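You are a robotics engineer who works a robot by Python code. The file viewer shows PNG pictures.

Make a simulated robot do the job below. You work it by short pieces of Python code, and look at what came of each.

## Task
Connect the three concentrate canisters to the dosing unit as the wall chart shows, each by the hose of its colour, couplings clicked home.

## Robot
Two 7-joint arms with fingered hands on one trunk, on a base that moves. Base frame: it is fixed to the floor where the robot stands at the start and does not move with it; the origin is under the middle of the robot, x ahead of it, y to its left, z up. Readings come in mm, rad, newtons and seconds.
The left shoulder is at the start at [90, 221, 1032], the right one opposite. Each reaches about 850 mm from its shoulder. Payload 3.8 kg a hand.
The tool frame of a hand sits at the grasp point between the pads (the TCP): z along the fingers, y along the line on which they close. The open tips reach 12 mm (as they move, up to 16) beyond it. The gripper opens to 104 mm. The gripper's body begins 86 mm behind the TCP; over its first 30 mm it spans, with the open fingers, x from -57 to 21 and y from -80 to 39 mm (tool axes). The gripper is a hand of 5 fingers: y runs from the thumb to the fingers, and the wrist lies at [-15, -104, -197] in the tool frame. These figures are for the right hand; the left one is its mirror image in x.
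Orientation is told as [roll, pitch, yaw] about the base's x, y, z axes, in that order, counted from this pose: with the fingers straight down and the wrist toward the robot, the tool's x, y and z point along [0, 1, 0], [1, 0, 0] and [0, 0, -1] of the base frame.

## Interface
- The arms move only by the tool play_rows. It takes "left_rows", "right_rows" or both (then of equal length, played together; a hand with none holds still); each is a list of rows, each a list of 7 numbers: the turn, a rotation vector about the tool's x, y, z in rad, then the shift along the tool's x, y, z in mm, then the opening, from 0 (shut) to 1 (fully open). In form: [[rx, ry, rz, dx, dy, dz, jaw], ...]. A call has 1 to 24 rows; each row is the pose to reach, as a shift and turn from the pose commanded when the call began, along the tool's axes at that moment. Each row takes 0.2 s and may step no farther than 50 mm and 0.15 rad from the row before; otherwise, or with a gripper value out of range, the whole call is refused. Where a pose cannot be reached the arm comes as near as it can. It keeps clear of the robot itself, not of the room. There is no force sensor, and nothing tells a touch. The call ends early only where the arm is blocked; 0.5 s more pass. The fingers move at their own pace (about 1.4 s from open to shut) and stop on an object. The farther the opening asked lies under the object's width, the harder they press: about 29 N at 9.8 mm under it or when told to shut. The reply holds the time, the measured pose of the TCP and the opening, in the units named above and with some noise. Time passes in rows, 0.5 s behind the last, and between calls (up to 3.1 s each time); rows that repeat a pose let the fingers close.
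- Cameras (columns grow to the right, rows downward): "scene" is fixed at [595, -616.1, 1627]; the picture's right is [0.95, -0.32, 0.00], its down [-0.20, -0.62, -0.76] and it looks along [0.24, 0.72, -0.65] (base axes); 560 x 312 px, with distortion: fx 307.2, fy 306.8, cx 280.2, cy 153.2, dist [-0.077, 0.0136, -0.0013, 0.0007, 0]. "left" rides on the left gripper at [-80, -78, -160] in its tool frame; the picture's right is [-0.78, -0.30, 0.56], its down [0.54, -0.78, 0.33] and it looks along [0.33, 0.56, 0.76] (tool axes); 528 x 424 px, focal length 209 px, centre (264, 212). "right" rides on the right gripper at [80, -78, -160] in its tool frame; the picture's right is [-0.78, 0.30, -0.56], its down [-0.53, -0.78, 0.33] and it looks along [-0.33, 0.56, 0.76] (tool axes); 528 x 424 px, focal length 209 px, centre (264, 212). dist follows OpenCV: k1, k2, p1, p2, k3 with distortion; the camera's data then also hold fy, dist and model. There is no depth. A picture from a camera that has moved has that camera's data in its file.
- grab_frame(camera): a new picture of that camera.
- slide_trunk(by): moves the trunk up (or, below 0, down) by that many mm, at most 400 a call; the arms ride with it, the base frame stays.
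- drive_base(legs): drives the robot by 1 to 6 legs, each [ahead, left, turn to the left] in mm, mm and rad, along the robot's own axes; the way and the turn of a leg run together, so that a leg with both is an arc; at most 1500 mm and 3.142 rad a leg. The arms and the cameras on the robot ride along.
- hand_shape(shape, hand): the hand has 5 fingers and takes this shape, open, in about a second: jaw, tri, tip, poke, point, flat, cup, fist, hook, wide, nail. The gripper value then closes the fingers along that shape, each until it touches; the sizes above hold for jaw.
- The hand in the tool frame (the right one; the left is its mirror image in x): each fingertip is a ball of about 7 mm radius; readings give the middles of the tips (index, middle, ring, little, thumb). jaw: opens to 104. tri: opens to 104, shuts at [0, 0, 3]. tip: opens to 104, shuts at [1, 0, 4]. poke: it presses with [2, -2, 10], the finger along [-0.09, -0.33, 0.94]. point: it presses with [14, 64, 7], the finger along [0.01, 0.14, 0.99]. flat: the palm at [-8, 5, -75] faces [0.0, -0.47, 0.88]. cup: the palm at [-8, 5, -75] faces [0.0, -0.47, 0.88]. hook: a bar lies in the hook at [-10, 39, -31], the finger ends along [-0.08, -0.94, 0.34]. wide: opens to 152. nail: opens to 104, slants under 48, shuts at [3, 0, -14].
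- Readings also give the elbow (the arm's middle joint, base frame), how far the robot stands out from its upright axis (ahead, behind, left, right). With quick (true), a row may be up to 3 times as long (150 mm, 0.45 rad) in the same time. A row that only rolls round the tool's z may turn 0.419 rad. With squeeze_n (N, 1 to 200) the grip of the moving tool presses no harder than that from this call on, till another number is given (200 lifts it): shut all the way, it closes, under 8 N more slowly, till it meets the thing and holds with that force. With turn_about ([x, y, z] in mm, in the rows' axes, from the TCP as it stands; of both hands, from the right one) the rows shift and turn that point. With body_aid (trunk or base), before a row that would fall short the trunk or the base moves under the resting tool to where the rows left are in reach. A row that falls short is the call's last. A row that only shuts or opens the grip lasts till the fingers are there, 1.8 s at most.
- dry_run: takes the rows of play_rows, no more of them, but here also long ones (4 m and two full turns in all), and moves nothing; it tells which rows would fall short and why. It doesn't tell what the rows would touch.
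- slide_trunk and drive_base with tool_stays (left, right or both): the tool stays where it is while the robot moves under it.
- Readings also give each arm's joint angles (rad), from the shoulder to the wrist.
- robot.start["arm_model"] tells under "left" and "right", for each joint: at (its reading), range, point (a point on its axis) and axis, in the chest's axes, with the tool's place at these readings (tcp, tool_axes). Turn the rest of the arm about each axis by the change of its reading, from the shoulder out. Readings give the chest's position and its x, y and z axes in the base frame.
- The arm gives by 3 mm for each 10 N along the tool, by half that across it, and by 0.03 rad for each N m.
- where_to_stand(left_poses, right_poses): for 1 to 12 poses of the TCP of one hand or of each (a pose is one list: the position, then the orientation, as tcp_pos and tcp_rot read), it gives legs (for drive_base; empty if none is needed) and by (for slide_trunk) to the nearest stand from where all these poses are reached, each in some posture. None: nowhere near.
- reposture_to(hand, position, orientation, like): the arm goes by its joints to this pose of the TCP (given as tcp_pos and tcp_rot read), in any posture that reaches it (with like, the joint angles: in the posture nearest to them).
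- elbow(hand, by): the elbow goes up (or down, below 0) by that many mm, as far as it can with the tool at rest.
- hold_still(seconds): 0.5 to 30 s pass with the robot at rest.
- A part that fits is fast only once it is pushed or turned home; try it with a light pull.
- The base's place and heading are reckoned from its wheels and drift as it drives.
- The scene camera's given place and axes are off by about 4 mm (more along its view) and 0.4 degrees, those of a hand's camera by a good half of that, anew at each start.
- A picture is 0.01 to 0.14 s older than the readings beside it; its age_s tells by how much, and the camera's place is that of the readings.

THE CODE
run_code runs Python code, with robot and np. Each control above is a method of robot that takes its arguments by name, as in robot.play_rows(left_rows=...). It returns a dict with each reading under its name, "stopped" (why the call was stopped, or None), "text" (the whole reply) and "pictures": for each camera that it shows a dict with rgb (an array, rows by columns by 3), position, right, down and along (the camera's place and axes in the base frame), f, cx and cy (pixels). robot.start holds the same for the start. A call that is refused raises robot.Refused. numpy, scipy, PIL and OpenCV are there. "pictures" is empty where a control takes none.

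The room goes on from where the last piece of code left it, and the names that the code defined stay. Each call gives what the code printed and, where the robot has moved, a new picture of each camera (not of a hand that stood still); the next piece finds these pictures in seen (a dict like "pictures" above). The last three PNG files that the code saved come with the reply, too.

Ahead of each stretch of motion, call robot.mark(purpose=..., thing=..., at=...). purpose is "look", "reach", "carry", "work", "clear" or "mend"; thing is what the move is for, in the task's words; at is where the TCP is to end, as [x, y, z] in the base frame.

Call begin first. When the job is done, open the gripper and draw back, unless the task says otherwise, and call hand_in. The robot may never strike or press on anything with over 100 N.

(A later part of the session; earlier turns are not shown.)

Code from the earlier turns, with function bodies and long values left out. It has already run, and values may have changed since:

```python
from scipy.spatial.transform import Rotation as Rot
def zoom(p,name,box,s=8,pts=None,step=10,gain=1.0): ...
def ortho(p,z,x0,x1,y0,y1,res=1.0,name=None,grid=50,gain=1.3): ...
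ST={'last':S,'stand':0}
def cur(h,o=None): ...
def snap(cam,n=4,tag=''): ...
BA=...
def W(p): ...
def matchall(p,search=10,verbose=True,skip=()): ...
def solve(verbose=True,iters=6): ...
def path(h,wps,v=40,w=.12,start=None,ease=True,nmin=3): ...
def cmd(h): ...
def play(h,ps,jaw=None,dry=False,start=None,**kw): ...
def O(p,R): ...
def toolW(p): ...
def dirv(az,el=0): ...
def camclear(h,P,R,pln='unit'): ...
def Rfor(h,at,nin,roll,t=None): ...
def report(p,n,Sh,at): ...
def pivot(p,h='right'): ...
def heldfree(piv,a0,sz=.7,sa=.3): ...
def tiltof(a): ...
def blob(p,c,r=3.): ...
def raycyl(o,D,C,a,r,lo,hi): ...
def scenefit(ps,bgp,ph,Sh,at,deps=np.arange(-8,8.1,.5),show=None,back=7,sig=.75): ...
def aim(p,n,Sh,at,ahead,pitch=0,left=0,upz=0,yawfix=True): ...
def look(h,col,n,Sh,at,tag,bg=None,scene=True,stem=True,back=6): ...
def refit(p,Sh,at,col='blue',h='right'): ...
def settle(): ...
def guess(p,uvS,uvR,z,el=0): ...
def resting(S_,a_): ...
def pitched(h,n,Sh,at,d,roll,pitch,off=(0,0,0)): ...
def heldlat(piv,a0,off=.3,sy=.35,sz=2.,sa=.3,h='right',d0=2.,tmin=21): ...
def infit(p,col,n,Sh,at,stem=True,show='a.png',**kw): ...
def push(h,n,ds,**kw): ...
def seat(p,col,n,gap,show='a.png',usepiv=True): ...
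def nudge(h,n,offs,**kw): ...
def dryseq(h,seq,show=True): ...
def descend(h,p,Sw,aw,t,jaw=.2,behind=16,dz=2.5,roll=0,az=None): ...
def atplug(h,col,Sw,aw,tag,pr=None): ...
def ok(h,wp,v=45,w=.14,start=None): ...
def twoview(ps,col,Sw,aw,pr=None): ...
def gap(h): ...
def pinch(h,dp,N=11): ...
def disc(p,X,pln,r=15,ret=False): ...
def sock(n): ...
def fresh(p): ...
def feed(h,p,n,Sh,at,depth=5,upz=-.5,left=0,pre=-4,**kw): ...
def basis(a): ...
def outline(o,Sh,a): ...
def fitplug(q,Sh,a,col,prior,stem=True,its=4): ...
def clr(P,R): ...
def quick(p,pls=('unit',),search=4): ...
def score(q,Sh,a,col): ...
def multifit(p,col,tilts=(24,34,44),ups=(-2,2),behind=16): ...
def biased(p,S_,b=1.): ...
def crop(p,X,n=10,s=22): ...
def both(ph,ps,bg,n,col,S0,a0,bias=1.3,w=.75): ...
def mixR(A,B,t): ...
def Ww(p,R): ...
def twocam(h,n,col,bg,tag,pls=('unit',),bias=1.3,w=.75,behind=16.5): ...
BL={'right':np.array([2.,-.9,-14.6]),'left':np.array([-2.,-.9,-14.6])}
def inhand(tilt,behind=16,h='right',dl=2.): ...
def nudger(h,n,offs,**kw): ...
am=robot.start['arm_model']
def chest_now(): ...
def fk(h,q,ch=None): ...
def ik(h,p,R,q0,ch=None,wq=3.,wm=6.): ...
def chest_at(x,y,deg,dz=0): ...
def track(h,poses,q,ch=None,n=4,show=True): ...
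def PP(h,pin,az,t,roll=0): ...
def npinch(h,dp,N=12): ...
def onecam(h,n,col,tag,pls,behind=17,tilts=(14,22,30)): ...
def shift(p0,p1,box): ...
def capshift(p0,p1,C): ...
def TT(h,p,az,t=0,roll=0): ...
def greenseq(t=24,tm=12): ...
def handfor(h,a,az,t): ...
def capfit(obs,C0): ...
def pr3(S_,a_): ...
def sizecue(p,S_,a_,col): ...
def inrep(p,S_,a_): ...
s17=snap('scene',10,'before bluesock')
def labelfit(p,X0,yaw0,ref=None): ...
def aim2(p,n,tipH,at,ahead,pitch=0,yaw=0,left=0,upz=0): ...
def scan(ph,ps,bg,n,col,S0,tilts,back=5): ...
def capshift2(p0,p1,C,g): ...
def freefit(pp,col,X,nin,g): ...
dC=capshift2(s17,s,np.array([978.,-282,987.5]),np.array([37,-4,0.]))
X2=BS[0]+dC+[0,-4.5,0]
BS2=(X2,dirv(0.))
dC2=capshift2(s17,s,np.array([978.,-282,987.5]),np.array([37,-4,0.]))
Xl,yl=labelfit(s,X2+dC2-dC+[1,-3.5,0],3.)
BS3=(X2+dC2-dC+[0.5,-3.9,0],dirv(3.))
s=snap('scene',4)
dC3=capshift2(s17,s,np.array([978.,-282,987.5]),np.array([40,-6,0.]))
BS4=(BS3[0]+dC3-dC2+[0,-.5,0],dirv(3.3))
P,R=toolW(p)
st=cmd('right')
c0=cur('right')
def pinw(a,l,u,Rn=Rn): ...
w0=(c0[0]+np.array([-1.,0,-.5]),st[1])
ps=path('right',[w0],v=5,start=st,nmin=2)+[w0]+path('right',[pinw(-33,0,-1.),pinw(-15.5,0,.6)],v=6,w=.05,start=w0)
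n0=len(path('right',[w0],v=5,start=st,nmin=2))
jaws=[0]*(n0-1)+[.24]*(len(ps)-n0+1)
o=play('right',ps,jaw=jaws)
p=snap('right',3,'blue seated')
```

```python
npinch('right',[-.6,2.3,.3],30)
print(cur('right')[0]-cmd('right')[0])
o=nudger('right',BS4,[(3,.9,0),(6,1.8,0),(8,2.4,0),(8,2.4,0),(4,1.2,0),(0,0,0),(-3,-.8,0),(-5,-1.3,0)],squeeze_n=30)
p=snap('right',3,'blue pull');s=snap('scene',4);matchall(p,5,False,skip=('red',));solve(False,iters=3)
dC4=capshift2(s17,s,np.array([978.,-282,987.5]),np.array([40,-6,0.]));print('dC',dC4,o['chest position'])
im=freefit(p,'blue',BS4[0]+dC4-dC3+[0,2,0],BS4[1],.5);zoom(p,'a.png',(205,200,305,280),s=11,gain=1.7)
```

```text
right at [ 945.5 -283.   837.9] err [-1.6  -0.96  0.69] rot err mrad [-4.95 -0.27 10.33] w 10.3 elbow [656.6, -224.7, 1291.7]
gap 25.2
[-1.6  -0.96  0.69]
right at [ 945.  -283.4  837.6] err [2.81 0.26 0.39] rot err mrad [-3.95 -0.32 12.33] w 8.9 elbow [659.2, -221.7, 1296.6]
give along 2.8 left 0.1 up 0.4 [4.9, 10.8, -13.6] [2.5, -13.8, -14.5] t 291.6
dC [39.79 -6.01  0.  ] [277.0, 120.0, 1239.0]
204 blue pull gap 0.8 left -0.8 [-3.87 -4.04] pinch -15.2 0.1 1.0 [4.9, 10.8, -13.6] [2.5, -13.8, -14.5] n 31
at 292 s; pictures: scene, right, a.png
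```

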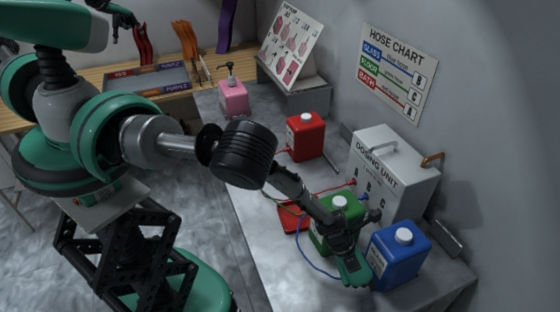

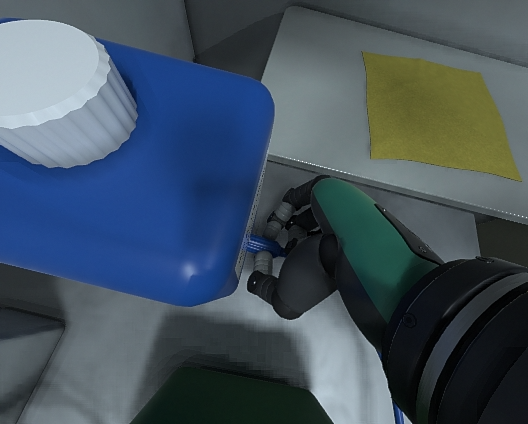

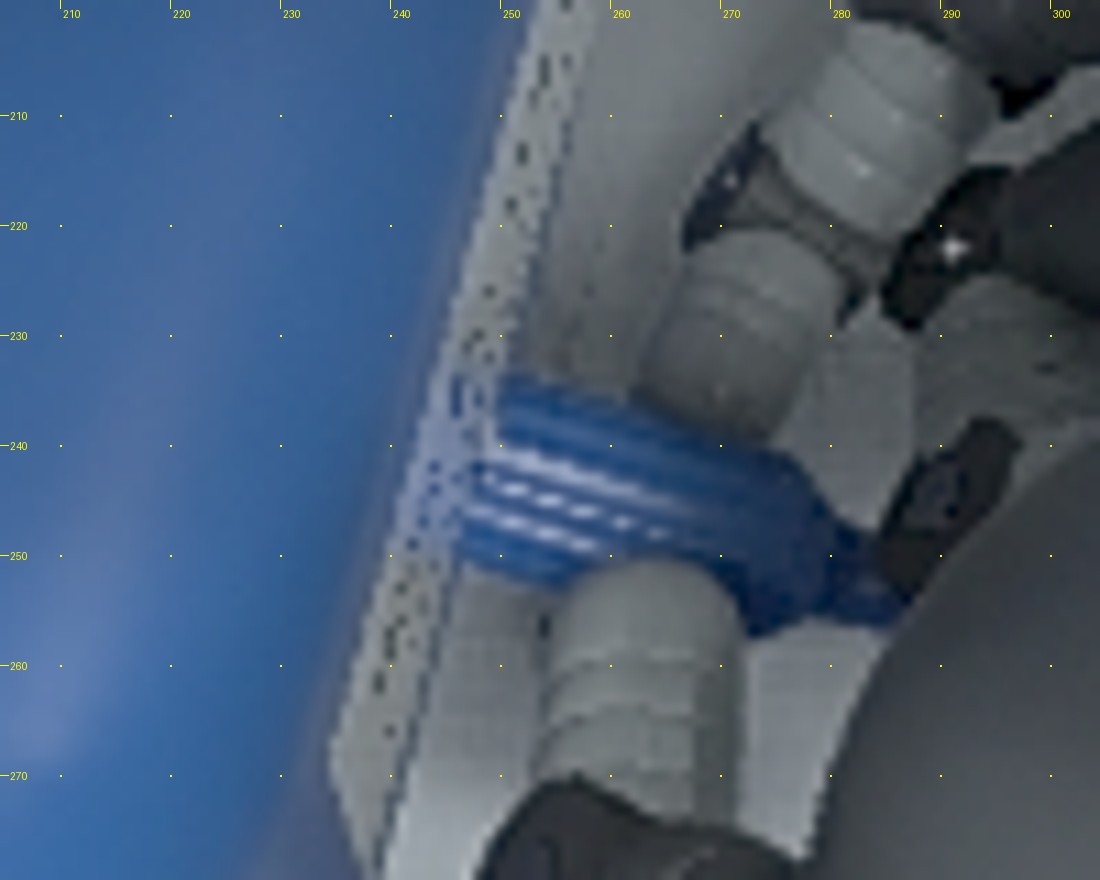

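```python
AM=robot.start['arm_model']
print(ST['last']['text'])
print(am['left']['range'],am['right']['range'])
s=snap('scene',6,'plan green')
ortho(W(s),806,600,1130,-380,420,res=.7,name='a.png')
print(sock('C'),sock('B'),sock('A'))
print(BA['stand'], ST['stand'])
```

```text
time_s: 291.6
left_tcp_pos: [396.5, 685.6, 1227.8]
left_tcp_rot: [-0.001, -0.005, 0.654]
left_gripper_width: 98.4
left_shape: tip
left_fingertips: [[-1.1, 58.0, 2.1], [9.0, -3.9, -47.3], [25.0, -7.1, -56.2], [36.5, -7.5, -62.9], [0.0, -60.2, 1.9]]
left_joint angles: [0.349, 1.751, 0.185, 1.997, 1.655, -1.337, 0.463]
left_elbow: [5.5, 556.4, 1301.0]
right_tcp_pos: [945.0, -283.4, 837.6]
right_tcp_rot: [0.447, 0.217, -1.605]
right_gripper_width: 8.9
right_shape: nail
right_fingertips: [[4.9, 10.8, -13.6], [-8.5, -2.9, -58.6], [-24.9, -5.3, -64.5], [-36.4, -6.5, -71.1], [2.5, -13.8, -14.5]]
right_joint angles: [-0.375, 1.897, -0.679, 1.517, -2.026, 0.569, -0.182]
right_elbow: [659.2, -221.7, 1296.6]
right joints allow a turn about the tool's z of: [1.745, -0.524]
trunk travel left (down, up): [-311.0, 145.0]
robot x, y, heading: [288.0, 126.8, 0.653]
stands out: [494.0, 371.0, 577.0, 773.0]
chest position: [277.0, 120.0, 1239.0]
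chest axes: [[0.7905, 0.6096, -0.0586], [-0.6107, 0.7919, 0.0005], [0.0468, 0.0354, 0.9983]]
[[-1.15192, 2.96706], [-0.40143, 2.56563], [-2.56563, 2.56563], [0.03491, 2.51327], [-2.86234, 2.86234], [-2.00713, 2.00713], [-3.00197, 3.00197]] [[-1.15192, 2.96706], [-0.40143, 2.56563], [-2.56563, 2.56563], [0.03491, 2.51327], [-2.86234, 2.86234], [-2.00713, 2.00713], [-3.00197, 3.00197]]
(array([1081.95, -122.04,  850.26]), array([ 1.  ,  0.07, -0.  ])) (array([1077.03,  -47.23,  850.19]), array([ 1.  ,  0.07, -0.  ])) (array([1072.1 ,   27.69,  849.89]), array([ 1.  ,  0.07, -0.  ]))
{1: array([-2.4 , -0.84,  0.  ]), 2: array([-2.75, -7.93, -0.01])} 2
at 292 s; pictures: a.png
```

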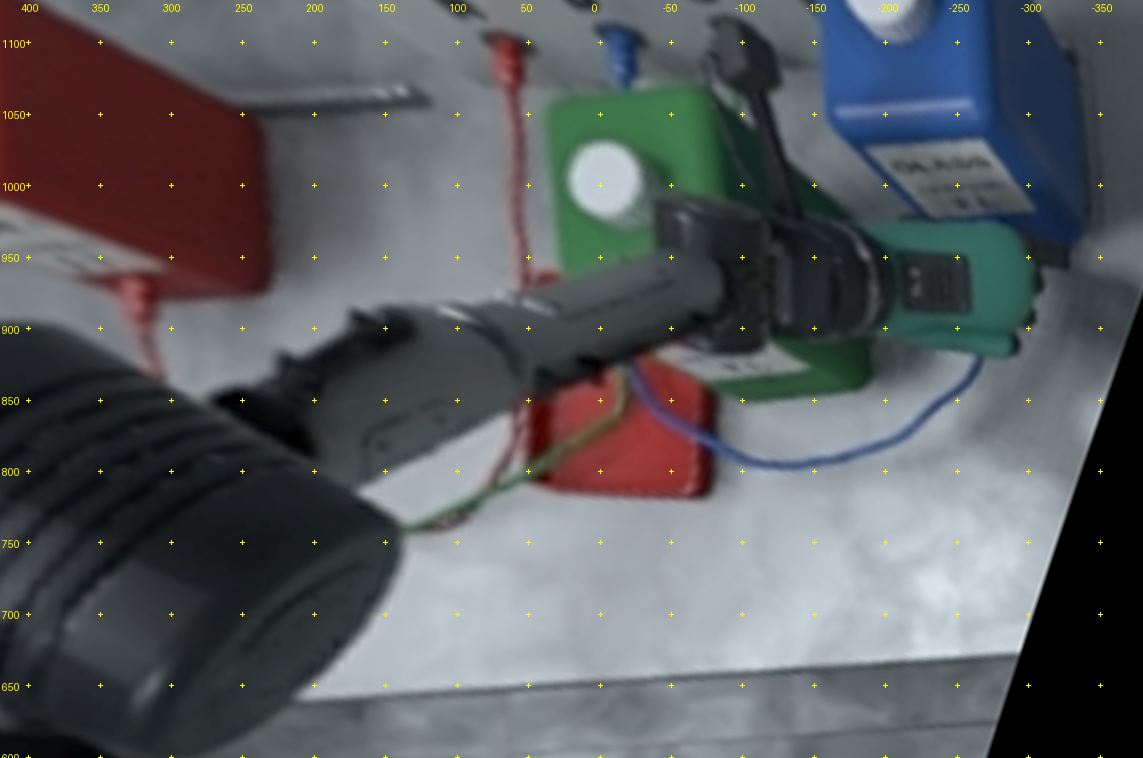

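```python
import time
rng=np.random.default_rng(0)
def sols(h,p,R,ch,n=14):
    rg=np.array(am[h]['range']);out=[]
    for k in range(n):
        q0=rg[:,0]+(rg[:,1]-rg[:,0])*rng.uniform(.1,.9,7);q,e,mg=ik(h,p,R,q0,ch,wq=.3,wm=15)
        if e<3: q,e,mg=ik(h,p,R,q,ch,wq=.3,wm=15)
        if e<1 and not any(np.abs(q-o_).max()<.7 for o_ in out): out.append(q)
    return out
KP=[((737,222,809),92),((715,205,850),112),((675,140,860),150),((630,40,862),195),((635,-80,865),235),((690,-165,868),280),((750,-175,870),325),((800,-146,856),358),((835,-143,851),356)]
t0=time.time();res=[]
for h in('right','left'):
  for st_ in((320,-70,0),(300,100,0),(260,200,-25),(300,60,25)):
    for dz in(0,90):
        ch=chest_at(*st_,dz);ps=[PP(h,a,b,22) for a,b in KP];best=None
        for q in sols(h,*ps[-1],ch,8):
            o=track(h,ps[-2::-1],q,ch,n=2,show=False);k=0
            while k<len(o) and o[k][1]<3: k+=1
            mm=min([x[2] for x in o[:k]]+[9])
            if best is None or (k,mm)>best[:2]: best=(k,mm,q)
        print(h,st_,dz,best and (best[0],round(best[1],2),best[2].round(2)),round(time.time()-t0))
```

```text
right (320, -70, 0) 0 (8, np.float64(0.09), array([ 1.45,  0.11, -2.02,  1.28, -2.09,  1.66, -0.05])) 4
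right (320, -70, 0) 90 (2, np.float64(0.04), array([ 0.64, -0.07, -0.91,  0.97, -0.26, -1.69,  2.55])) 7
right (300, 100, 0) 0 (2, np.float64(0.11), array([ 0.37,  0.01, -0.26,  1.51, -0.64, -1.66,  1.91])) 10
right (300, 100, 0) 90 (8, np.float64(0.33), array([ 1.14,  0.48, -1.8 ,  1.24, -2.51,  1.46, -0.26])) 13
right (260, 200, -25) 0 (3, np.float64(0.19), array([ 1.26, -0.05, -1.67,  0.6 , -2.51,  1.23, -0.83])) 17
right (260, 200, -25) 90 None 18
right (300, 60, 25) 0 (8, np.float64(0.29), array([ 1.35,  1.12, -1.92,  1.86, -2.33,  1.66,  0.02])) 22
right (300, 60, 25) 90 (3, np.float64(0.0), array([ 0.18,  0.7 , -0.54,  1.61,  0.03, -1.74,  2.65])) 25
left (320, -70, 0) 0 (8, np.float64(0.1), array([ 1.07, -0.33, -1.48,  0.73,  0.39, -1.76,  2.73])) 26
left (320, -70, 0) 90 None 27
left (300, 100, 0) 0 None 27
left (300, 100, 0) 90 None 28
left (260, 200, -25) 0 None 28
left (260, 200, -25) 90 None 29
left (300, 60, 25) 0 None 29
left (300, 60, 25) 90 None 30
at 292 s; pictures: none, as the robot has not moved
```

```python
ps=[PP('right',a,b,22) for a,b in KP]
for st_,dz,q in(((300,100,0),90,[1.14,.48,-1.8,1.24,-2.51,1.46,-.26]),((300,60,25),0,[1.35,1.12,-1.92,1.86,-2.33,1.66,.02])):
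    print(st_,dz);track('right',ps[::-1],np.array(q),chest_at(*st_,dz),n=3)
q=np.array(ST['last']['right_joint angles'])
for dz in (0,70,130):
    print('here',dz);track('right',[PP('right',(820,-280,1000),0,22)]+ps[::-1],q,chest_at(288,127,37.4,dz),n=3)
```

```text
(300, 100, 0) 90
[ 839. -144.  837.] q [ 1.14  0.48 -1.8   1.24 -2.51  1.46 -0.26] err 0.0 margin 0.35 (j5) elbow [ 564. -230. 1194.] wrist [ 758.  -34. 1014.]
[ 804. -147.  842.] q [ 1.19  0.58 -1.89  1.44 -2.51  1.48 -0.17] err 0.0 margin 0.35 (j5) elbow [ 558. -256. 1207.] wrist [ 719.  -40. 1019.]
[ 752. -178.  856.] q [ 1.27  0.55 -1.95  1.4  -2.11  1.66  0.23] err 0.0 margin 0.35 (j6) elbow [ 569. -249. 1223.] wrist [ 740.  -42. 1033.]
[ 690. -169.  854.] q [ 1.31  0.5  -2.    1.22 -1.54  1.66  0.74] err 0.0 margin 0.35 (j6) elbow [ 578. -236. 1230.] wrist [ 777.  -64. 1031.]
[632. -82. 851.] q [ 1.2   0.56 -1.83  1.27 -1.22  1.49  1.37] err 0.0 margin 0.36 (j6) elbow [ 562. -251. 1210.] wrist [ 768.  -70. 1028.]
[626.  40. 848.] q [ 1.11  0.57 -1.74  1.38 -1.11  1.06  1.96] err 0.0 margin 0.62 (j6) elbow [ 552. -252. 1193.] wrist [ 738.  -38. 1025.]
[672. 143. 846.] q [ 1.38  0.41 -2.18  1.5  -0.91  0.22  2.65] err 0.0 margin 0.35 (j7) elbow [ 591. -214. 1242.] wrist [ 696.    8. 1023.]
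[714. 209. 836.] q [ 1.03  0.34 -1.79  1.49  0.36 -0.57  1.52] err 0.0 margin 0.31 (j3) elbow [ 558. -191. 1161.] wrist [ 651.   88. 1013.]
[738. 226. 795.] q [ 0.84  0.18 -1.66  1.27  0.08 -0.76  1.83] err 0.0 margin 0.58 (j2) elbow [ 531. -142. 1117.] wrist [636. 134. 972.]
(300, 60, 25) 0
[ 839. -144.  837.] q [ 1.36  1.12 -1.92  1.86 -2.33  1.66  0.02] err 0.0 margin 0.35 (j6) elbow [ 654. -294. 1186.] wrist [ 758.  -34. 1014.]
[ 804. -147.  842.] q [ 1.47  1.17 -2.08  2.01 -2.34  1.66  0.1 ] err 0.0 margin 0.35 (j6) elbow [ 648. -305. 1201.] wrist [ 719.  -40. 1019.]
[ 752. -178.  856.] q [ 1.66  1.14 -2.24  1.98 -1.89  1.72  0.54] err 0.0 margin 0.29 (j6) elbow [ 656. -298. 1222.] wrist [ 740.  -42. 1033.]
[ 690. -169.  854.] q [ 1.63  1.16 -2.2   1.86 -1.4   1.63  1.05] err 0.0 margin 0.30 (j6) elbow [ 652. -303. 1220.] wrist [ 777.  -64. 1031.]
[632. -82. 851.] q [ 1.56  1.2  -2.13  1.89 -1.06  1.29  1.61] err 0.0 margin 0.40 (j3) elbow [ 644. -313. 1213.] wrist [ 768.  -70. 1028.]
[626.  40. 848.] q [ 1.52  1.14 -2.11  1.96 -0.98  0.75  2.19] err 0.0 margin 0.46 (j3) elbow [ 653. -300. 1206.] wrist [ 738.  -38. 1025.]
[672. 143. 846.] q [ 1.6   0.98 -2.23  2.04  0.94 -0.26  0.92] err 0.2 margin 0.17 (j3) elbow [ 678. -260. 1213.] wrist [ 696.    8. 1023.]
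[714. 209. 836.] q [ 1.16  0.81 -1.76  1.99  0.29 -0.88  1.86] err 0.0 margin 0.47 (j4) elbow [ 676. -218. 1132.] wrist [ 651.   88. 1013.]
[738. 226. 795.] q [ 1.03  0.62 -1.7   1.8   0.18 -1.13  2.15] err 0.0 margin 0.58 (j4) elbow [ 668. -171. 1091.] wrist [636. 134. 972.]
here 0
[ 824. -281.  986.] q [ 0.96  2.27 -1.47  2.2  -2.25  1.22 -0.49] err 0.0 margin 0.30 (j2) elbow [ 489. -302. 1341.] wrist [ 736. -176. 1163.]
[ 839. -144.  837.] q [ 0.89  1.6  -1.56  2.   -2.41  1.49 -0.01] err 0.0 margin 0.33 (j4) elbow [ 633. -255. 1223.] wrist [ 758.  -34. 1014.]
[ 804. -147.  842.] q [ 0.86  1.68 -1.59  2.14 -2.46  1.49  0.05] err 0.0 margin 0.38 (j4) elbow [ 620. -265. 1237.] wrist [ 719.  -40. 1019.]
[ 752. -178.  856.] q [ 0.91  1.69 -1.58  2.1  -2.07  1.64  0.4 ] err 0.0 margin 0.37 (j6) elbow [ 618. -267. 1240.] wrist [ 740.  -42. 1033.]
[ 690. -169.  854.] q [ 0.85  1.68 -1.5   1.97 -1.54  1.6   0.89] err 0.0 margin 0.34 (j6) elbow [ 621. -265. 1240.] wrist [ 777.  -64. 1031.]
[632. -82. 851.] q [ 0.86  1.7  -1.53  1.99 -1.11  1.29  1.42] err 0.0 margin 0.47 (j6) elbow [ 616. -268. 1244.] wrist [ 768.  -70. 1028.]
[626.  40. 848.] q [ 0.87  1.66 -1.56  2.09 -0.94  0.79  1.96] err 0.0 margin 0.42 (j4) elbow [ 622. -264. 1235.] wrist [ 738.  -38. 1025.]
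[672. 143. 846.] q [-0.76  1.92 -0.08  2.21 -0.83 -0.09  2.65] err 0.0 margin 0.31 (j4) elbow [ 683. -194. 1283.] wrist [ 696.    8. 1023.]
[714. 209. 836.] q [-1.15  2.26  0.3   2.23 -0.1  -0.79  2.74] err 0.1 margin 0.00 (j1) elbow [ 727.  -90. 1279.] wrist [ 651.   88. 1013.]
[738. 226. 795.] q [-1.15  2.57  0.3   2.12  0.27 -0.85  3.  ] err 32.5 margin 0.00 (j1) elbow [ 728.   -4. 1298.] wrist [ 659.  134. 1008.]
here 70
[ 824. -281.  986.] q [ 0.05  2.22 -1.11  2.12 -2.3   0.84  0.05] err 0.0 margin 0.35 (j2) elbow [ 605. -221. 1462.] wrist [ 736. -176. 1163.]
[ 839. -144.  837.] q [ 0.25  1.42 -1.01  1.81 -2.52  1.43  0.02] err 0.0 margin 0.34 (j5) elbow [ 639. -240. 1241.] wrist [ 758.  -34. 1014.]
[ 804. -147.  842.] q [ 0.65  1.5  -1.52  1.94 -2.53  1.4   0.14] err 0.0 margin 0.33 (j5) elbow [ 642. -243. 1266.] wrist [ 719.  -40. 1019.]
[ 752. -178.  856.] q [ 0.66  1.52 -1.47  1.92 -2.13  1.52  0.46] err 0.0 margin 0.46 (j5) elbow [ 641. -245. 1272.] wrist [ 740.  -42. 1033.]
[ 690. -169.  854.] q [ 0.67  1.51 -1.45  1.79 -1.59  1.47  0.88] err 0.0 margin 0.46 (j6) elbow [ 642. -244. 1271.] wrist [ 777.  -64. 1031.]
[632. -82. 851.] q [ 0.64  1.53 -1.45  1.81 -1.14  1.18  1.36] err 0.0 margin 0.59 (j6) elbow [ 639. -247. 1274.] wrist [ 768.  -70. 1028.]
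[626.  40. 848.] q [ 0.63  1.49 -1.45  1.91 -0.92  0.7   1.83] err 0.0 margin 0.61 (j4) elbow [ 643. -242. 1265.] wrist [ 738.  -38. 1025.]
[672. 143. 846.] q [ 1.34  1.38 -2.23  2.01  0.32 -0.06  1.28] err 0.0 margin 0.34 (j3) elbow [ 671. -212. 1266.] wrist [ 696.    8. 1023.]
[714. 209. 836.] q [ 0.92  1.17 -1.78  2.03 -0.1  -0.73  2.16] err 0.0 margin 0.47 (j4) elbow [ 681. -174. 1211.] wrist [ 651.   88. 1013.]
[738. 226. 795.] q [ 0.82  0.96 -1.71  1.85 -0.08 -1.    2.41] err 0.0 margin 0.54 (j4) elbow [ 681. -129. 1165.] wrist [636. 134. 972.]
here 130
[ 824. -281.  986.] q [-0.29  2.1  -0.92  2.   -2.41  0.81  0.27] err 0.0 margin 0.45 (j5) elbow [ 651. -205. 1480.] wrist [ 736. -176. 1163.]
[ 839. -144.  837.] q [ 0.48  1.27 -1.34  1.61 -2.55  1.33  0.07] err 0.0 margin 0.31 (j5) elbow [ 649. -215. 1267.] wrist [ 758.  -34. 1014.]
[ 804. -147.  842.] q [ 1.    1.32 -2.01  1.75 -2.52  1.28  0.26] err 0.0 margin 0.34 (j5) elbow [ 668. -207. 1298.] wrist [ 719.  -40. 1019.]
[ 752. -178.  856.] q [ 0.99  1.35 -1.94  1.73 -2.11  1.37  0.52] err 0.0 margin 0.48 (j5) elbow [ 665. -213. 1304.] wrist [ 740.  -42. 1033.]
[ 690. -169.  854.] q [ 0.96  1.35 -1.88  1.6  -1.55  1.32  0.85] err 0.0 margin 0.62 (j6) elbow [ 665. -213. 1302.] wrist [ 777.  -64. 1031.]
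[632. -82. 851.] q [ 0.89  1.37 -1.83  1.62 -1.07  1.07  1.26] err 0.0 margin 0.71 (j3) elbow [ 660. -218. 1302.] wrist [ 768.  -70. 1028.]
[626.  40. 848.] q [ 0.84  1.33 -1.78  1.71 -0.76  0.63  1.65] err 0.0 margin 0.76 (j3) elbow [ 661. -213. 1293.] wrist [ 738.  -38. 1025.]
[672. 143. 846.] q [ 0.81  1.26 -1.77  1.82 -0.45 -0.02  1.97] err 0.0 margin 0.70 (j4) elbow [ 667. -199. 1277.] wrist [ 696.    8. 1023.]
[714. 209. 836.] q [ 0.72  1.05 -1.66  1.82 -0.24 -0.66  2.23] err 0.0 margin 0.67 (j4) elbow [ 670. -158. 1231.] wrist [ 651.   88. 1013.]
[738. 226. 795.] q [ 0.64  0.84 -1.58  1.63 -0.2  -0.9   2.43] err 0.0 margin 0.57 (j7) elbow [ 657. -116. 1185.] wrist [636. 134. 972.]
at 292 s; pictures: none, as the robot has not moved
```

```python
ps=[PP('right',a,b,22) for a,b in KP]
t0=time.time();capP=np.array([913,-138,983.])
for y in(-110,-50,10):
  for hd in(0,10,20):
    for dz in(0,60,120):
        ch=chest_at(320,y,hd,dz)
        q=np.array([.8,.7,-1.6,1.7,0,-.9,2.3])
        for _ in range(3): q,e,mg=ik('right',*ps[0],q,ch,wq=.5,wm=15)
        o=track('right',ps,q,ch,n=3,show=False)
        L=[]
        for az in(-180,-160):
            ql=np.array([.5,1.,1.,1.3,1.,-.9,0.]);best=(99,0)
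            for ql in sols('left',*TT('left',capP,az),ch,5):
                _,e2,m2=ik('left',*TT('left',capP,az),ql,ch);best=max(best,(0,m2.min()),key=lambda b:b[1])
            L.append(round(float(best[1]),2))
        print(y,hd,dz,'R err %.1f'%max(x[1] for x in o),'marg',np.round([x[2] for x in o],2),'j6',np.round([x[0][5] for x in o][:5],1),'L',L)
print(time.time()-t0)
```

```text
-110 0 0 R err 16.4 marg [0.   0.   0.26 0.46 0.36 0.35 0.32 0.   0.  ] j6 [-0.9 -0.8 -0.7 -1.2 -1.7] L [0.53, 0.6]
-110 0 60 R err 33.2 marg [0.   0.   0.2  0.4  0.41 0.35 0.3  0.   0.  ] j6 [-0.7 -0.7 -0.6 -1.1 -1.6] L [0.44, 0.63]
-110 0 120 R err 57.1 marg [0.   0.   0.07 0.3  0.33 0.27 0.22 0.   0.  ] j6 [-0.6 -0.5 -0.5 -1.1 -1.5] L [0.0, 0.59]
-110 10 0 R err 0.2 marg [0.11 0.2  0.46 0.68 0.49 0.35 0.34 0.09 0.  ] j6 [-1.  -0.9 -0.6 -1.  -1.5] L [0.0, 0.34]
-110 10 60 R err 3.6 marg [0.   0.11 0.4  0.62 0.57 0.35 0.35 0.08 0.  ] j6 [-0.8 -0.8 -0.5 -1.  -1.4] L [0.0, 0.27]
-110 10 120 R err 29.6 marg [0.   0.   0.31 0.53 0.59 0.35 0.35 0.04 0.  ] j6 [-0.6 -0.6 -0.4 -1.  -1.4] L [0.0, 0.0]
-110 20 0 R err 0.1 marg [0.33 0.41 0.66 0.81 0.64 0.35 0.34 0.19 0.1 ] j6 [-1.1 -1.  -0.5 -0.9 -1.4] L [0.0, 0.0]
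-110 20 60 R err 0.1 marg [0.24 0.34 0.6  0.71 0.72 0.36 0.35 0.19 0.1 ] j6 [-0.9 -0.8 -0.4 -0.8 -1.3] L [0.0, 0.0]
-110 20 120 R err 2.9 marg [0.   0.19 0.42 0.52 0.67 0.51 0.35 0.17 0.06] j6 [-0.6 -0.7 -0.2 -0.7 -1.2] L [0.0, 0.0]
-50 0 0 R err 9.6 marg [0.17 0.25 0.47 0.66 0.39 0.35 0.34 0.   0.  ] j6 [-1.  -0.9 -0.7 -1.1 -1.6] L [0.28, 0.51]
-50 0 60 R err 10.0 marg [0.08 0.18 0.42 0.6  0.47 0.35 0.33 0.   0.  ] j6 [-0.8 -0.8 -0.6 -1.1 -1.5] L [0.0, 0.47]
-50 0 120 R err 15.4 marg [0.   0.02 0.34 0.52 0.5  0.35 0.27 0.   0.  ] j6 [-0.6 -0.6 -0.5 -1.1 -1.5] L [0.0, 0.35]
-50 10 0 R err 0.1 marg [0.36 0.44 0.66 0.82 0.55 0.35 0.34 0.09 0.01] j6 [-1.1 -0.9 -0.5 -1.  -1.5] L [0.0, 0.0]
-50 10 60 R err 0.1 marg [0.29 0.37 0.61 0.71 0.65 0.35 0.35 0.1  0.01] j6 [-0.9 -0.8 -0.3 -0.9 -1.4] L [0.0, 0.0]
-50 10 120 R err 0.3 marg [0.14 0.26 0.42 0.57 0.63 0.46 0.35 0.08 0.  ] j6 [-0.7 -0.7 -0.1 -0.8 -1.3] L [0.0, 0.0]
-50 20 0 R err 0.1 marg [0.56 0.63 0.65 0.7  0.67 0.35 0.33 0.18 0.1 ] j6 [-1.1 -1.  -0.4 -0.8 -1.3] L [0.0, 0.0]
-50 20 60 R err 0.1 marg [0.49 0.57 0.5  0.6  0.73 0.41 0.35 0.19 0.11] j6 [-1.  -0.9 -0.3 -0.7 -1.2] L [0.0, 0.0]
-50 20 120 R err 0.0 marg [0.37 0.47 0.38 0.32 0.41 0.35 0.35 0.35 0.37] j6 [-0.8 -0.7 -0.2  0.6  1.1] L [0.0, 0.0]
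10 0 0 R err 7.2 marg [0.4  0.46 0.66 0.84 0.45 0.35 0.32 0.   0.  ] j6 [-1.  -0.8 -0.5 -1.1 -1.6] L [0.0, 0.27]
10 0 60 R err 6.4 marg [0.34 0.41 0.61 0.78 0.53 0.35 0.31 0.   0.  ] j6 [-0.9 -0.7 -0.4 -1.  -1.5] L [0.0, 0.19]
10 0 120 R err 10.0 marg [0.22 0.32 0.54 0.69 0.59 0.39 0.27 0.   0.  ] j6 [-0.7 -0.6 -0.3 -1.  -1.4] L [0.0, 0.0]
10 10 0 R err 0.1 marg [0.58 0.64 0.6  0.71 0.58 0.35 0.33 0.06 0.  ] j6 [-1.1 -0.9 -0.4 -0.9 -1.4] L [0.0, 0.0]
10 10 60 R err 0.1 marg [0.51 0.59 0.69 0.78 0.61 0.35 0.35 0.08 0.01] j6 [-1.  -0.8 -0.4 -0.9 -1.4] L [0.0, 0.0]
10 10 120 R err 0.1 marg [0.42 0.5  0.34 0.52 0.55 0.39 0.35 0.08 0.  ] j6 [-0.8 -0.7 -0.1 -0.8 -1.2] L [0.0, 0.0]
10 20 0 R err 0.1 marg [0.76 0.67 0.54 0.58 0.65 0.35 0.31 0.12 0.06] j6 [-1.2 -1.  -0.4 -0.8 -1.3] L [0.0, 0.0]
10 20 60 R err 0.1 marg [0.7  0.77 0.42 0.54 0.65 0.44 0.35 0.16 0.09] j6 [-1.  -0.9 -0.2 -0.7 -1.2] L [0.0, 0.0]
10 20 120 R err 0.0 marg [0.61 0.69 0.38 0.33 0.37 0.35 0.35 0.35 0.36] j6 [-0.9 -0.7 -0.1  0.6  1.1] L [0.0, 0.0]
67.6903645992279
at 292 s; pictures: none, as the robot has not moved
```

```python
def caps(h,P,R,pts=None):
    m=np.array([1 if h=='right' else -1,1,1.]);T=lambda v:P+R@(np.array(v)*m)
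    C=[(T([-15,0,-45]),T([-17,-15,-105]),45),(T([-17,-15,-105]),T([-15,-104,-197]),45),(T([80,-78,-160]),T([80,-82,-168]),24),(T([80,-78,-165]),T([0,-95,-180]),12),(T([0,-35,-20]),T([0,-55,-80]),20)]
    if pts is not None: C+=[(pts[5],pts[3],48),(pts[3],pts[1],60)]
    return C
def cdist(A,B):
    t=np.linspace(0,1,12)[:,None];best=(1e9,)
    for i,(a,b,r) in enumerate(A):
        for j,(c,d,r2) in enumerate(B):
            D=np.linalg.norm((a+(b-a)*t)[:,None]-(c+(d-c)*t)[None],axis=2).min()-r-r2
            if D<best[0]: best=(round(D),i,j)
    return best
def bestq(h,pose,q,ch):
    for _ in range(3): q,e,mg=ik(h,*pose,q,ch,wq=.4,wm=15)
    return q,e,mg
for t_,ro in((25,0),(25,10),(33,0),(25,-10)):
    Rp=PP('right',(830,-143,850),-3,t_,ro)
    print('right',t_,ro,[(az,cdist(caps('right',*Rp),caps('left',*TT('left',capP,az)))[0]) for az in(-60,-90,-120,-150,-180,-200)])
for y,hd in((-110,0),(-110,10),(-50,0),(-50,10),(-50,20),(10,10),(10,20),(60,20)):
  for dz in(0,90):
    ch=chest_at(325,y,hd,dz);r_=[]
    for t_,ro in((25,0),(25,10),(33,0),(33,10),(25,-10)):
        q,e,mg=bestq('right',PP('right',(835,-143,850),-3,t_,ro),np.array([1.,.7,-1.7,1.4,-2.5,1.5,-.2]),ch);r_.append(round(float(mg.min()),2) if e<1 else -1)
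    L=[]
    for az,ro in((-60,0),(-90,0),(-180,0),(-180,20)):
        b=0
        for ql in sols('left',*TT('left',capP,az,0,ro),ch,4):
            b=max(b,ik('left',*TT('left',capP,az,0,ro),ql,ch)[2].min())
        L.append(round(float(b),2))
    print(y,hd,dz,'R',r_,'L',L)
print(TT('left',capP,-180,0,20)[1]@[15,-104,-197])
```

```text
right 25 0 [(-60, 17), (-90, 22), (-120, 17), (-150, 16), (-180, 32), (-200, 45)]
right 25 10 [(-60, 0), (-90, 6), (-120, -6), (-150, 5), (-180, 27), (-200, 28)]
right 33 0 [(-60, 36), (-90, 40), (-120, 32), (-150, 36), (-180, 54), (-200, 64)]
right 25 -10 [(-60, 40), (-90, 43), (-120, 44), (-150, 38), (-180, 48), (-200, 60)]
-110 0 0 R [0.35, 0.35, 0.35, 0.35, 0.24] L [0.35, 0.66, 0.48, 0.28]
-110 0 90 R [0.32, 0.35, 0.32, 0.35, 0.13] L [0.41, 0.6, 0.43, 0.0]
-110 10 0 R [0.35, 0.35, 0.35, 0.35, 0.3] L [0.19, 0.4, 0.0, 0.0]
-110 10 90 R [0.35, 0.37, 0.35, 0.35, 0.35] L [0.12, 0.35, 0.0, 0.0]
-50 0 0 R [0.35, 0.35, 0.35, 0.35, 0.33] L [0.24, 0.35, 0.33, 0.0]
-50 0 90 R [0.35, 0.35, 0.35, 0.35, 0.35] L [0.18, 0.35, 0.0, 0.0]
-50 10 0 R [0.35, 0.35, 0.35, 0.35, 0.3] L [0.0, 0.19, 0.0, 0.0]
-50 10 90 R [0.35, 0.35, 0.35, 0.35, 0.35] L [0.0, 0.13, 0.0, 0.0]
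-50 20 0 R [0.35, 0.35, 0.34, 0.35, 0.28] L [0.0, 0.0, 0.0, 0.0]
-50 20 90 R [0.35, 0.36, 0.35, 0.35, 0.35] L [0.0, 0.0, 0.0, 0.0]
10 10 0 R [0.35, 0.35, 0.35, 0.35, 0.31] L [0.0, 0.0, 0.0, 0.0]
10 10 90 R [0.35, 0.35, 0.35, 0.35, 0.35] L [0.0, 0.0, 0.0, 0.0]
10 20 0 R [0.35, 0.35, 0.34, 0.35, 0.28] L [0.0, 0.0, 0.0, 0.0]
10 20 90 R [0.37, 0.35, 0.35, 0.35, 0.35] L [0.0, 0.0, 0.0, 0.0]
60 20 0 R [0.35, 0.39, 0.35, 0.35, 0.28] L [0.0, 0.0, 0.0, 0.0]
60 20 90 R [0.35, 0.35, 0.35, 0.34, 0.35] L [0.0, 0.0, 0.0, 0.0]
[ 15.    30.35 220.69]
at 292 s; pictures: none, as the robot has not moved
```

```python
ps=[PP('right',a,b,25) for a,b in KP]
for st_,dz in(((325,-50,0),0),((325,-50,0),90),((325,-110,5),0),((325,-40,-8),0),((325,-40,-8),-70)):
    ch=chest_at(*st_,dz);print(st_,dz)
    q,e,mg=bestq('right',ps[-1],np.array([1.,.7,-1.7,1.4,-2.5,1.5,-.2]),ch)
    o=track('right',ps[::-1],q,ch,n=4)
    print(' pick sols',[x.round(2) for x in sols('right',*ps[0],ch,10)])
cw=[PP('right',(890,-290,900),-3,25,10),PP('right',(780,-270,1000),-20,25)]+[PP('right',(a[0],a[1],940),b,25) for a,b in KP[5::-1]]+[PP('right',(737,222,850),92,25)]
ok('right',cw,v=80,w=.3)
```

```text
(325, -50, 0) 0
[ 839. -144.  837.] q [ 1.45  0.18 -2.03  1.38 -2.15  1.66  0.03] err 0.0 margin 0.35 (j6) elbow [ 637. -296. 1173.] wrist [ 750.  -33. 1009.]
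[ 804. -147.  842.] q [ 1.53  0.21 -2.11  1.57 -2.11  1.66  0.13] err 0.0 margin 0.35 (j6) elbow [ 639. -307. 1192.] wrist [ 711.  -39. 1014.]
[ 753. -178.  856.] q [ 1.65  0.13 -2.23  1.51 -1.58  1.68  0.55] err 0.0 margin 0.33 (j6) elbow [ 645. -285. 1226.] wrist [ 734.  -37. 1028.]
[ 690. -169.  854.] q [ 1.61  0.16 -2.19  1.36 -1.12  1.65  1.05] err 0.0 margin 0.33 (j6) elbow [ 643. -293. 1213.] wrist [ 776.  -56. 1026.]
[632. -83. 851.] q [ 1.52  0.24 -2.08  1.39 -0.84  1.37  1.66] err 0.0 margin 0.38 (j6) elbow [ 639. -313. 1192.] wrist [ 773.  -64. 1023.]
[626.  40. 848.] q [ 1.49  0.2  -2.04  1.43 -0.74  0.86  2.19] err 0.0 margin 0.51 (j3) elbow [ 638. -301. 1183.] wrist [ 746.  -36. 1020.]
[672. 143. 846.] q [ 1.72 -0.06 -2.35  1.49 -0.33  0.1   2.67] err 0.0 margin 0.22 (j3) elbow [ 643. -231. 1241.] wrist [ 703.    4. 1018.]
[714. 209. 836.] q [ 1.26 -0.05 -1.88  1.38  0.55 -0.72  1.72] err 0.0 margin 0.34 (j3) elbow [ 619. -226. 1124.] wrist [ 654.   80. 1008.]
[738. 226. 795.] q [ 0.87 -0.2  -1.57  1.12  0.15 -0.95  1.77] err 0.0 margin 0.21 (j2) elbow [ 555. -184. 1044.] wrist [637. 126. 967.]
 pick sols [array([ 0.87, -0.19, -1.57,  1.12,  0.15, -0.95,  1.78])]
(325, -50, 0) 90
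[ 839. -144.  837.] q [ 1.1   0.13 -1.81  1.09 -2.51  1.62 -0.1 ] err 0.0 margin 0.35 (j5) elbow [ 601. -278. 1172.] wrist [ 750.  -33. 1009.]
[ 804. -147.  842.] q [ 1.15  0.2  -1.9   1.3  -2.47  1.66  0.01] err 0.0 margin 0.35 (j6) elbow [ 606. -302. 1183.] wrist [ 711.  -39. 1014.]
[ 753. -178.  856.] q [ 1.36  0.1  -2.17  1.25 -1.81  1.66  0.5 ] err 0.0 margin 0.35 (j6) elbow [ 630. -274. 1233.] wrist [ 734.  -37. 1028.]
[ 690. -169.  854.] q [ 1.32  0.1  -2.11  1.08 -1.33  1.65  0.97] err 0.0 margin 0.35 (j6) elbow [ 626. -273. 1223.] wrist [ 776.  -56. 1026.]
[632. -83. 851.] q [ 1.22  0.17 -1.94  1.11 -1.07  1.41  1.57] err 0.0 margin 0.37 (j6) elbow [ 616. -292. 1202.] wrist [ 773.  -64. 1023.]
[626.  40. 848.] q [ 1.16  0.15 -1.87  1.16 -1.    0.95  2.12] err 0.0 margin 0.55 (j2) elbow [ 609. -285. 1186.] wrist [ 746.  -36. 1020.]
[672. 143. 846.] q [ 1.39 -0.07 -2.29  1.22 -0.58  0.14  2.67] err 0.0 margin 0.27 (j3) elbow [ 629. -228. 1239.] wrist [ 703.    4. 1018.]
[714. 209. 836.] q [ 0.84 -0.1  -1.61  1.09  0.33 -0.62  1.39] err 0.0 margin 0.31 (j2) elbow [ 554. -212. 1122.] wrist [ 654.   80. 1008.]
[738. 226. 795.] q [ 0.73 -0.36 -1.57  0.66 -0.02 -0.66  1.83] err 0.1 margin 0.04 (j2) elbow [ 515. -139. 1121.] wrist [637. 126. 967.]
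 pick sols [array([ 0.73, -0.36, -1.57,  0.67, -0.02, -0.66,  1.83])]
(325, -110, 5) 0
[ 839. -144.  837.] q [ 1.48  0.08 -2.09  1.3  -2.02  1.66  0.1 ] err 0.0 margin 0.35 (j6) elbow [ 657. -299. 1180.] wrist [ 750.  -33. 1009.]
[ 804. -147.  842.] q [ 1.55  0.11 -2.15  1.48 -1.98  1.66  0.21] err 0.0 margin 0.35 (j6) elbow [ 661. -308. 1198.] wrist [ 711.  -39. 1014.]
[ 753. -178.  856.] q [ 1.65  0.05 -2.23  1.42 -1.48  1.68  0.61] err 0.0 margin 0.33 (j6) elbow [ 662. -292. 1224.] wrist [ 734.  -37. 1028.]
[ 690. -169.  854.] q [ 1.6   0.09 -2.19  1.29 -1.03  1.64  1.11] err 0.0 margin 0.32 (j6) elbow [ 662. -304. 1210.] wrist [ 776.  -56. 1026.]
[632. -83. 851.] q [ 1.53  0.16 -2.09  1.32 -0.77  1.31  1.71] err 0.0 margin 0.41 (j6) elbow [ 661. -323. 1192.] wrist [ 773.  -64. 1023.]
[626.  40. 848.] q [ 1.5   0.11 -2.07  1.35 -0.67  0.8   2.23] err 0.0 margin 0.50 (j3) elbow [ 659. -307. 1185.] wrist [ 746.  -36. 1020.]
[672. 143. 846.] q [ 1.72 -0.17 -2.38  1.37 -0.19  0.08  2.67] err 0.1 margin 0.19 (j3) elbow [ 649. -233. 1241.] wrist [ 703.    4. 1018.]
[714. 209. 836.] q [ 1.02 -0.14 -1.58  1.2   0.44 -0.83  1.48] err 0.0 margin 0.27 (j2) elbow [ 597. -238. 1072.] wrist [ 654.   80. 1008.]
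[738. 226. 795.] q [ 0.9  -0.36 -1.57  0.84  0.17 -0.9   1.82] err 0.1 margin 0.04 (j2) elbow [ 555. -179. 1062.] wrist [637. 126. 967.]
 pick sols [array([ 1.14, -0.4 , -1.95,  0.85, -2.65,  0.84, -1.07]), array([ 0.9 , -0.36, -1.57,  0.85,  0.17, -0.9 ,  1.82])]
(325, -40, -8) 0
[ 839. -144.  837.] q [ 1.39  0.05 -1.96  1.26 -2.25  1.66 -0.1 ] err 0.0 margin 0.35 (j6) elbow [ 602. -288. 1156.] wrist [ 750.  -33. 1009.]
[ 804. -147.  842.] q [ 1.47  0.1  -2.06  1.47 -2.18  1.66  0.02] err 0.0 margin 0.35 (j6) elbow [ 605. -305. 1177.] wrist [ 711.  -39. 1014.]
[ 753. -178.  856.] q [ 1.64 -0.01 -2.23  1.39 -1.6   1.67  0.45] err 0.0 margin 0.34 (j6) elbow [ 614. -275. 1221.] wrist [ 734.  -37. 1028.]
[ 690. -169.  854.] q [ 1.61 -0.02 -2.23  1.22 -1.1   1.68  0.94] err 0.0 margin 0.31 (j6) elbow [ 613. -274. 1212.] wrist [ 776.  -56. 1026.]
[632. -83. 851.] q [ 1.54  0.06 -2.12  1.25 -0.79  1.43  1.56] err 0.0 margin 0.35 (j6) elbow [ 609. -293. 1194.] wrist [ 773.  -64. 1023.]
[626.  40. 848.] q [ 1.5   0.03 -2.08  1.31 -0.66  0.93  2.1 ] err 0.0 margin 0.44 (j2) elbow [ 609. -286. 1185.] wrist [ 746.  -36. 1020.]
[672. 143. 846.] q [ 1.66 -0.16 -2.29  1.39 -0.42  0.2   2.69] err 0.0 margin 0.25 (j2) elbow [ 613. -235. 1227.] wrist [ 703.    4. 1018.]
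[714. 209. 836.] q [ 0.96 -0.12 -1.59  1.31  0.5  -0.8   1.28] err 0.1 margin 0.15 (j2) elbow [ 553. -229. 1060.] wrist [ 654.   80. 1008.]
[738. 226. 795.] q [ 0.82 -0.3  -1.57  1.04  0.15 -0.89  1.66] err 0.1 margin 0.10 (j2) elbow [ 522. -174. 1042.] wrist [637. 126. 967.]
 pick sols [array([ 0.82, -0.3 , -1.57,  1.04,  0.15, -0.89,  1.66]), array([ 1.17, -0.37, -2.02,  1.04, -2.67,  0.8 , -1.1 ])]
(325, -40, -8) -70
[ 839. -144.  837.] q [ 1.64  0.06 -2.05  1.41 -2.01  1.66 -0.06] err 0.0 margin 0.35 (j6) elbow [ 612. -294. 1156.] wrist [ 750.  -33. 1009.]
[ 804. -147.  842.] q [ 1.71  0.11 -2.1   1.6  -1.98  1.66  0.04] err 0.0 margin 0.35 (j6) elbow [ 610. -308. 1175.] wrist [ 711.  -39. 1014.]
[ 753. -178.  856.] q [ 1.86  0.   -2.24  1.53 -1.44  1.68  0.44] err 0.0 margin 0.33 (j6) elbow [ 610. -279. 1215.] wrist [ 734.  -37. 1028.]
[ 690. -169.  854.] q [ 1.81  0.01 -2.24  1.37 -0.95  1.7   0.95] err 0.0 margin 0.30 (j6) elbow [ 612. -281. 1202.] wrist [ 776.  -56. 1026.]
[632. -83. 851.] q [ 1.76  0.07 -2.17  1.39 -0.61  1.42  1.57] err 0.0 margin 0.33 (j6) elbow [ 611. -298. 1188.] wrist [ 773.  -64. 1023.]
[626.  40. 848.] q [ 1.75  0.03 -2.15  1.45 -0.43  0.91  2.09] err 0.0 margin 0.41 (j3) elbow [ 613. -287. 1186.] wrist [ 746.  -36. 1020.]
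[672. 143. 846.] q [ 1.89 -0.14 -2.27  1.53 -0.25  0.22  2.68] err 0.0 margin 0.26 (j2) elbow [ 608. -238. 1221.] wrist [ 703.    4. 1018.]
[714. 209. 836.] q [ 1.16 -0.1  -1.61  1.46  0.64 -0.9   1.37] err 0.1 margin 0.16 (j2) elbow [ 583. -240. 1036.] wrist [ 654.   80. 1008.]
[738. 226. 795.] q [ 0.97 -0.25 -1.57  1.25  0.29 -1.05  1.67] err 0.0 margin 0.15 (j2) elbow [ 551. -191.  999.] wrist [637. 126. 967.]
 pick sols [array([ 0.97, -0.25, -1.57,  1.25,  0.29, -1.05,  1.67]), array([ 1.28, -0.3 , -1.87,  1.25, -2.6 ,  0.95, -1.18])]
21 right hand would fall short: row 14, 15, 16, 17, 18, 19, 20, 21 (row 14: joint 4 at its end (1 is at the shoulder); short by 20.0 mm and 3.089 rad; another posture of the arm reaches the last pose; wi
at 292 s; pictures: scene
```

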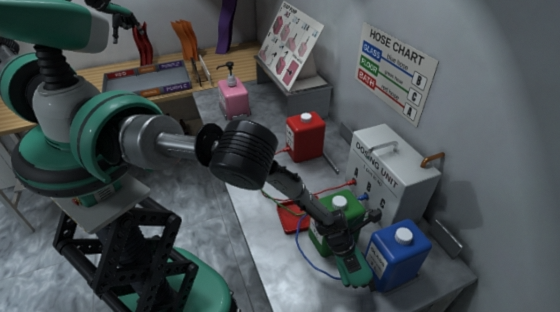

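```python
st=cmd('right');c0=cur('right')
wp=[(c0[0]+[-4,0,28],st[1]),(c0[0]+[-30,-3,80],st[1]),PP('right',(850,-300,995),-10,25,5)]
robot.mark(purpose='clear',thing='blue hose coupling',at=list(wp[-1][0]))
print(ok('right',wp))
w0=(c0[0]+[0,0,0],st[1])
ps=[w0,w0,w0]+path('right',wp,v=35,w=.1,start=w0)
o=play('right',ps,jaw=[.25]*len(ps))
p=snap('right',3,'blue clear');s=snap('scene',4);matchall(p,5,False,skip=('red',));solve(False,iters=3)
zoom(s,'a.png',(340,235,410,300),s=14,gain=1.6)
print(o['right_joint angles'])
```

```text
6 every row is in reach
True
right at [ 853.4 -302.2  981.2] err [-0.95 -1.77  0.3 ] rot err mrad [-0.38 -0.61  6.27] w 25.6 elbow [595.9, -176.9, 1440.6]
[-0.038, 2.428, -1.052, 2.03, -1.887, 0.635, -0.077]
at 294 s; pictures: scene, right, a.png
```

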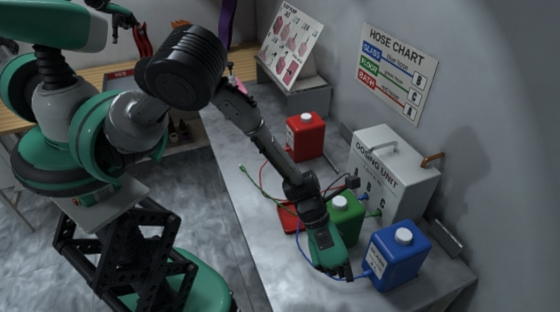

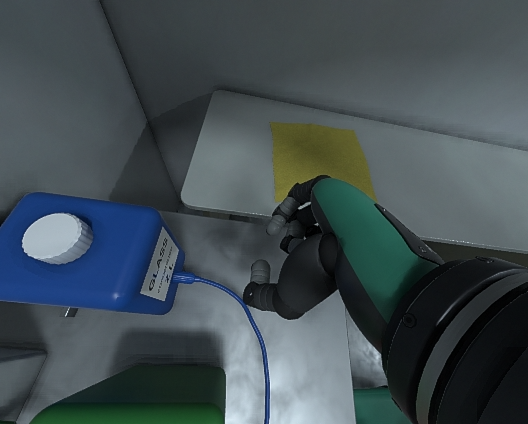

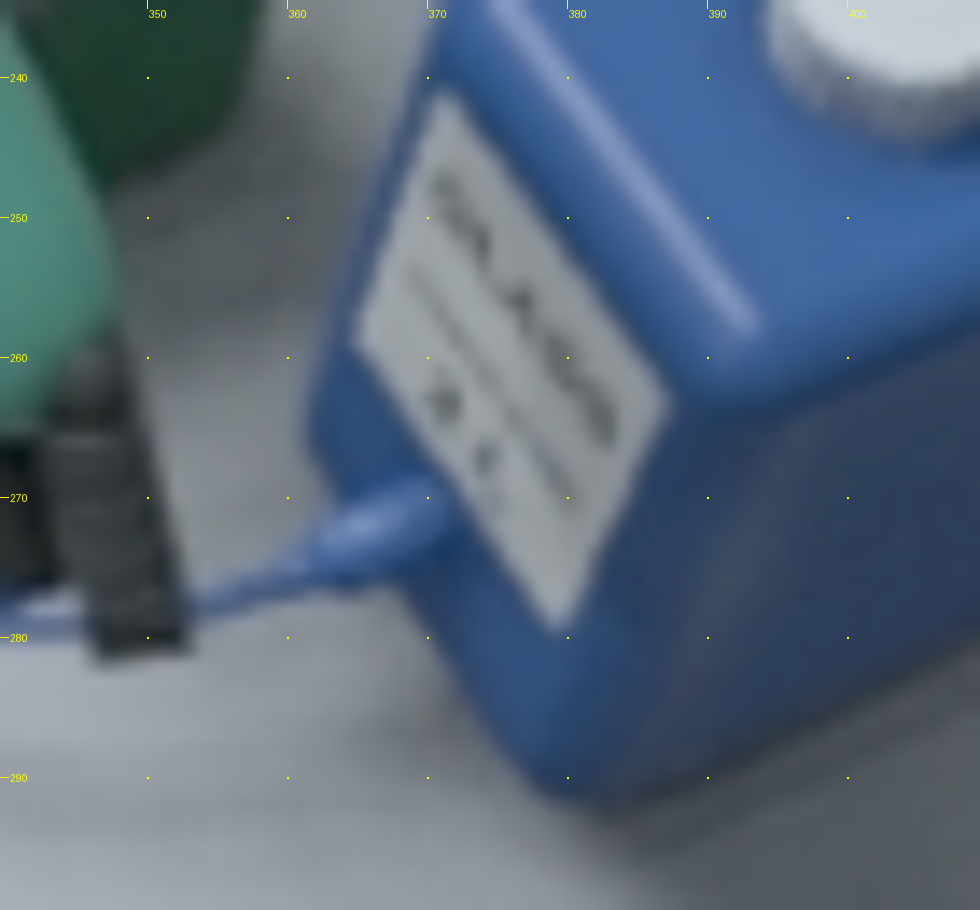

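```python
s20=snap('scene',8,'green plan');r20=p
zoom(s20,'a.png',(225,140,325,245),s=10,gain=1.3)
ortho(W(s20),807,620,1130,-380,420,res=.7,name='b.png')
zoom(r20,'c.png',(130,240,330,424),s=5,gain=1.5)
```

```text
at 294 s; pictures: a.png, b.png, c.png
```

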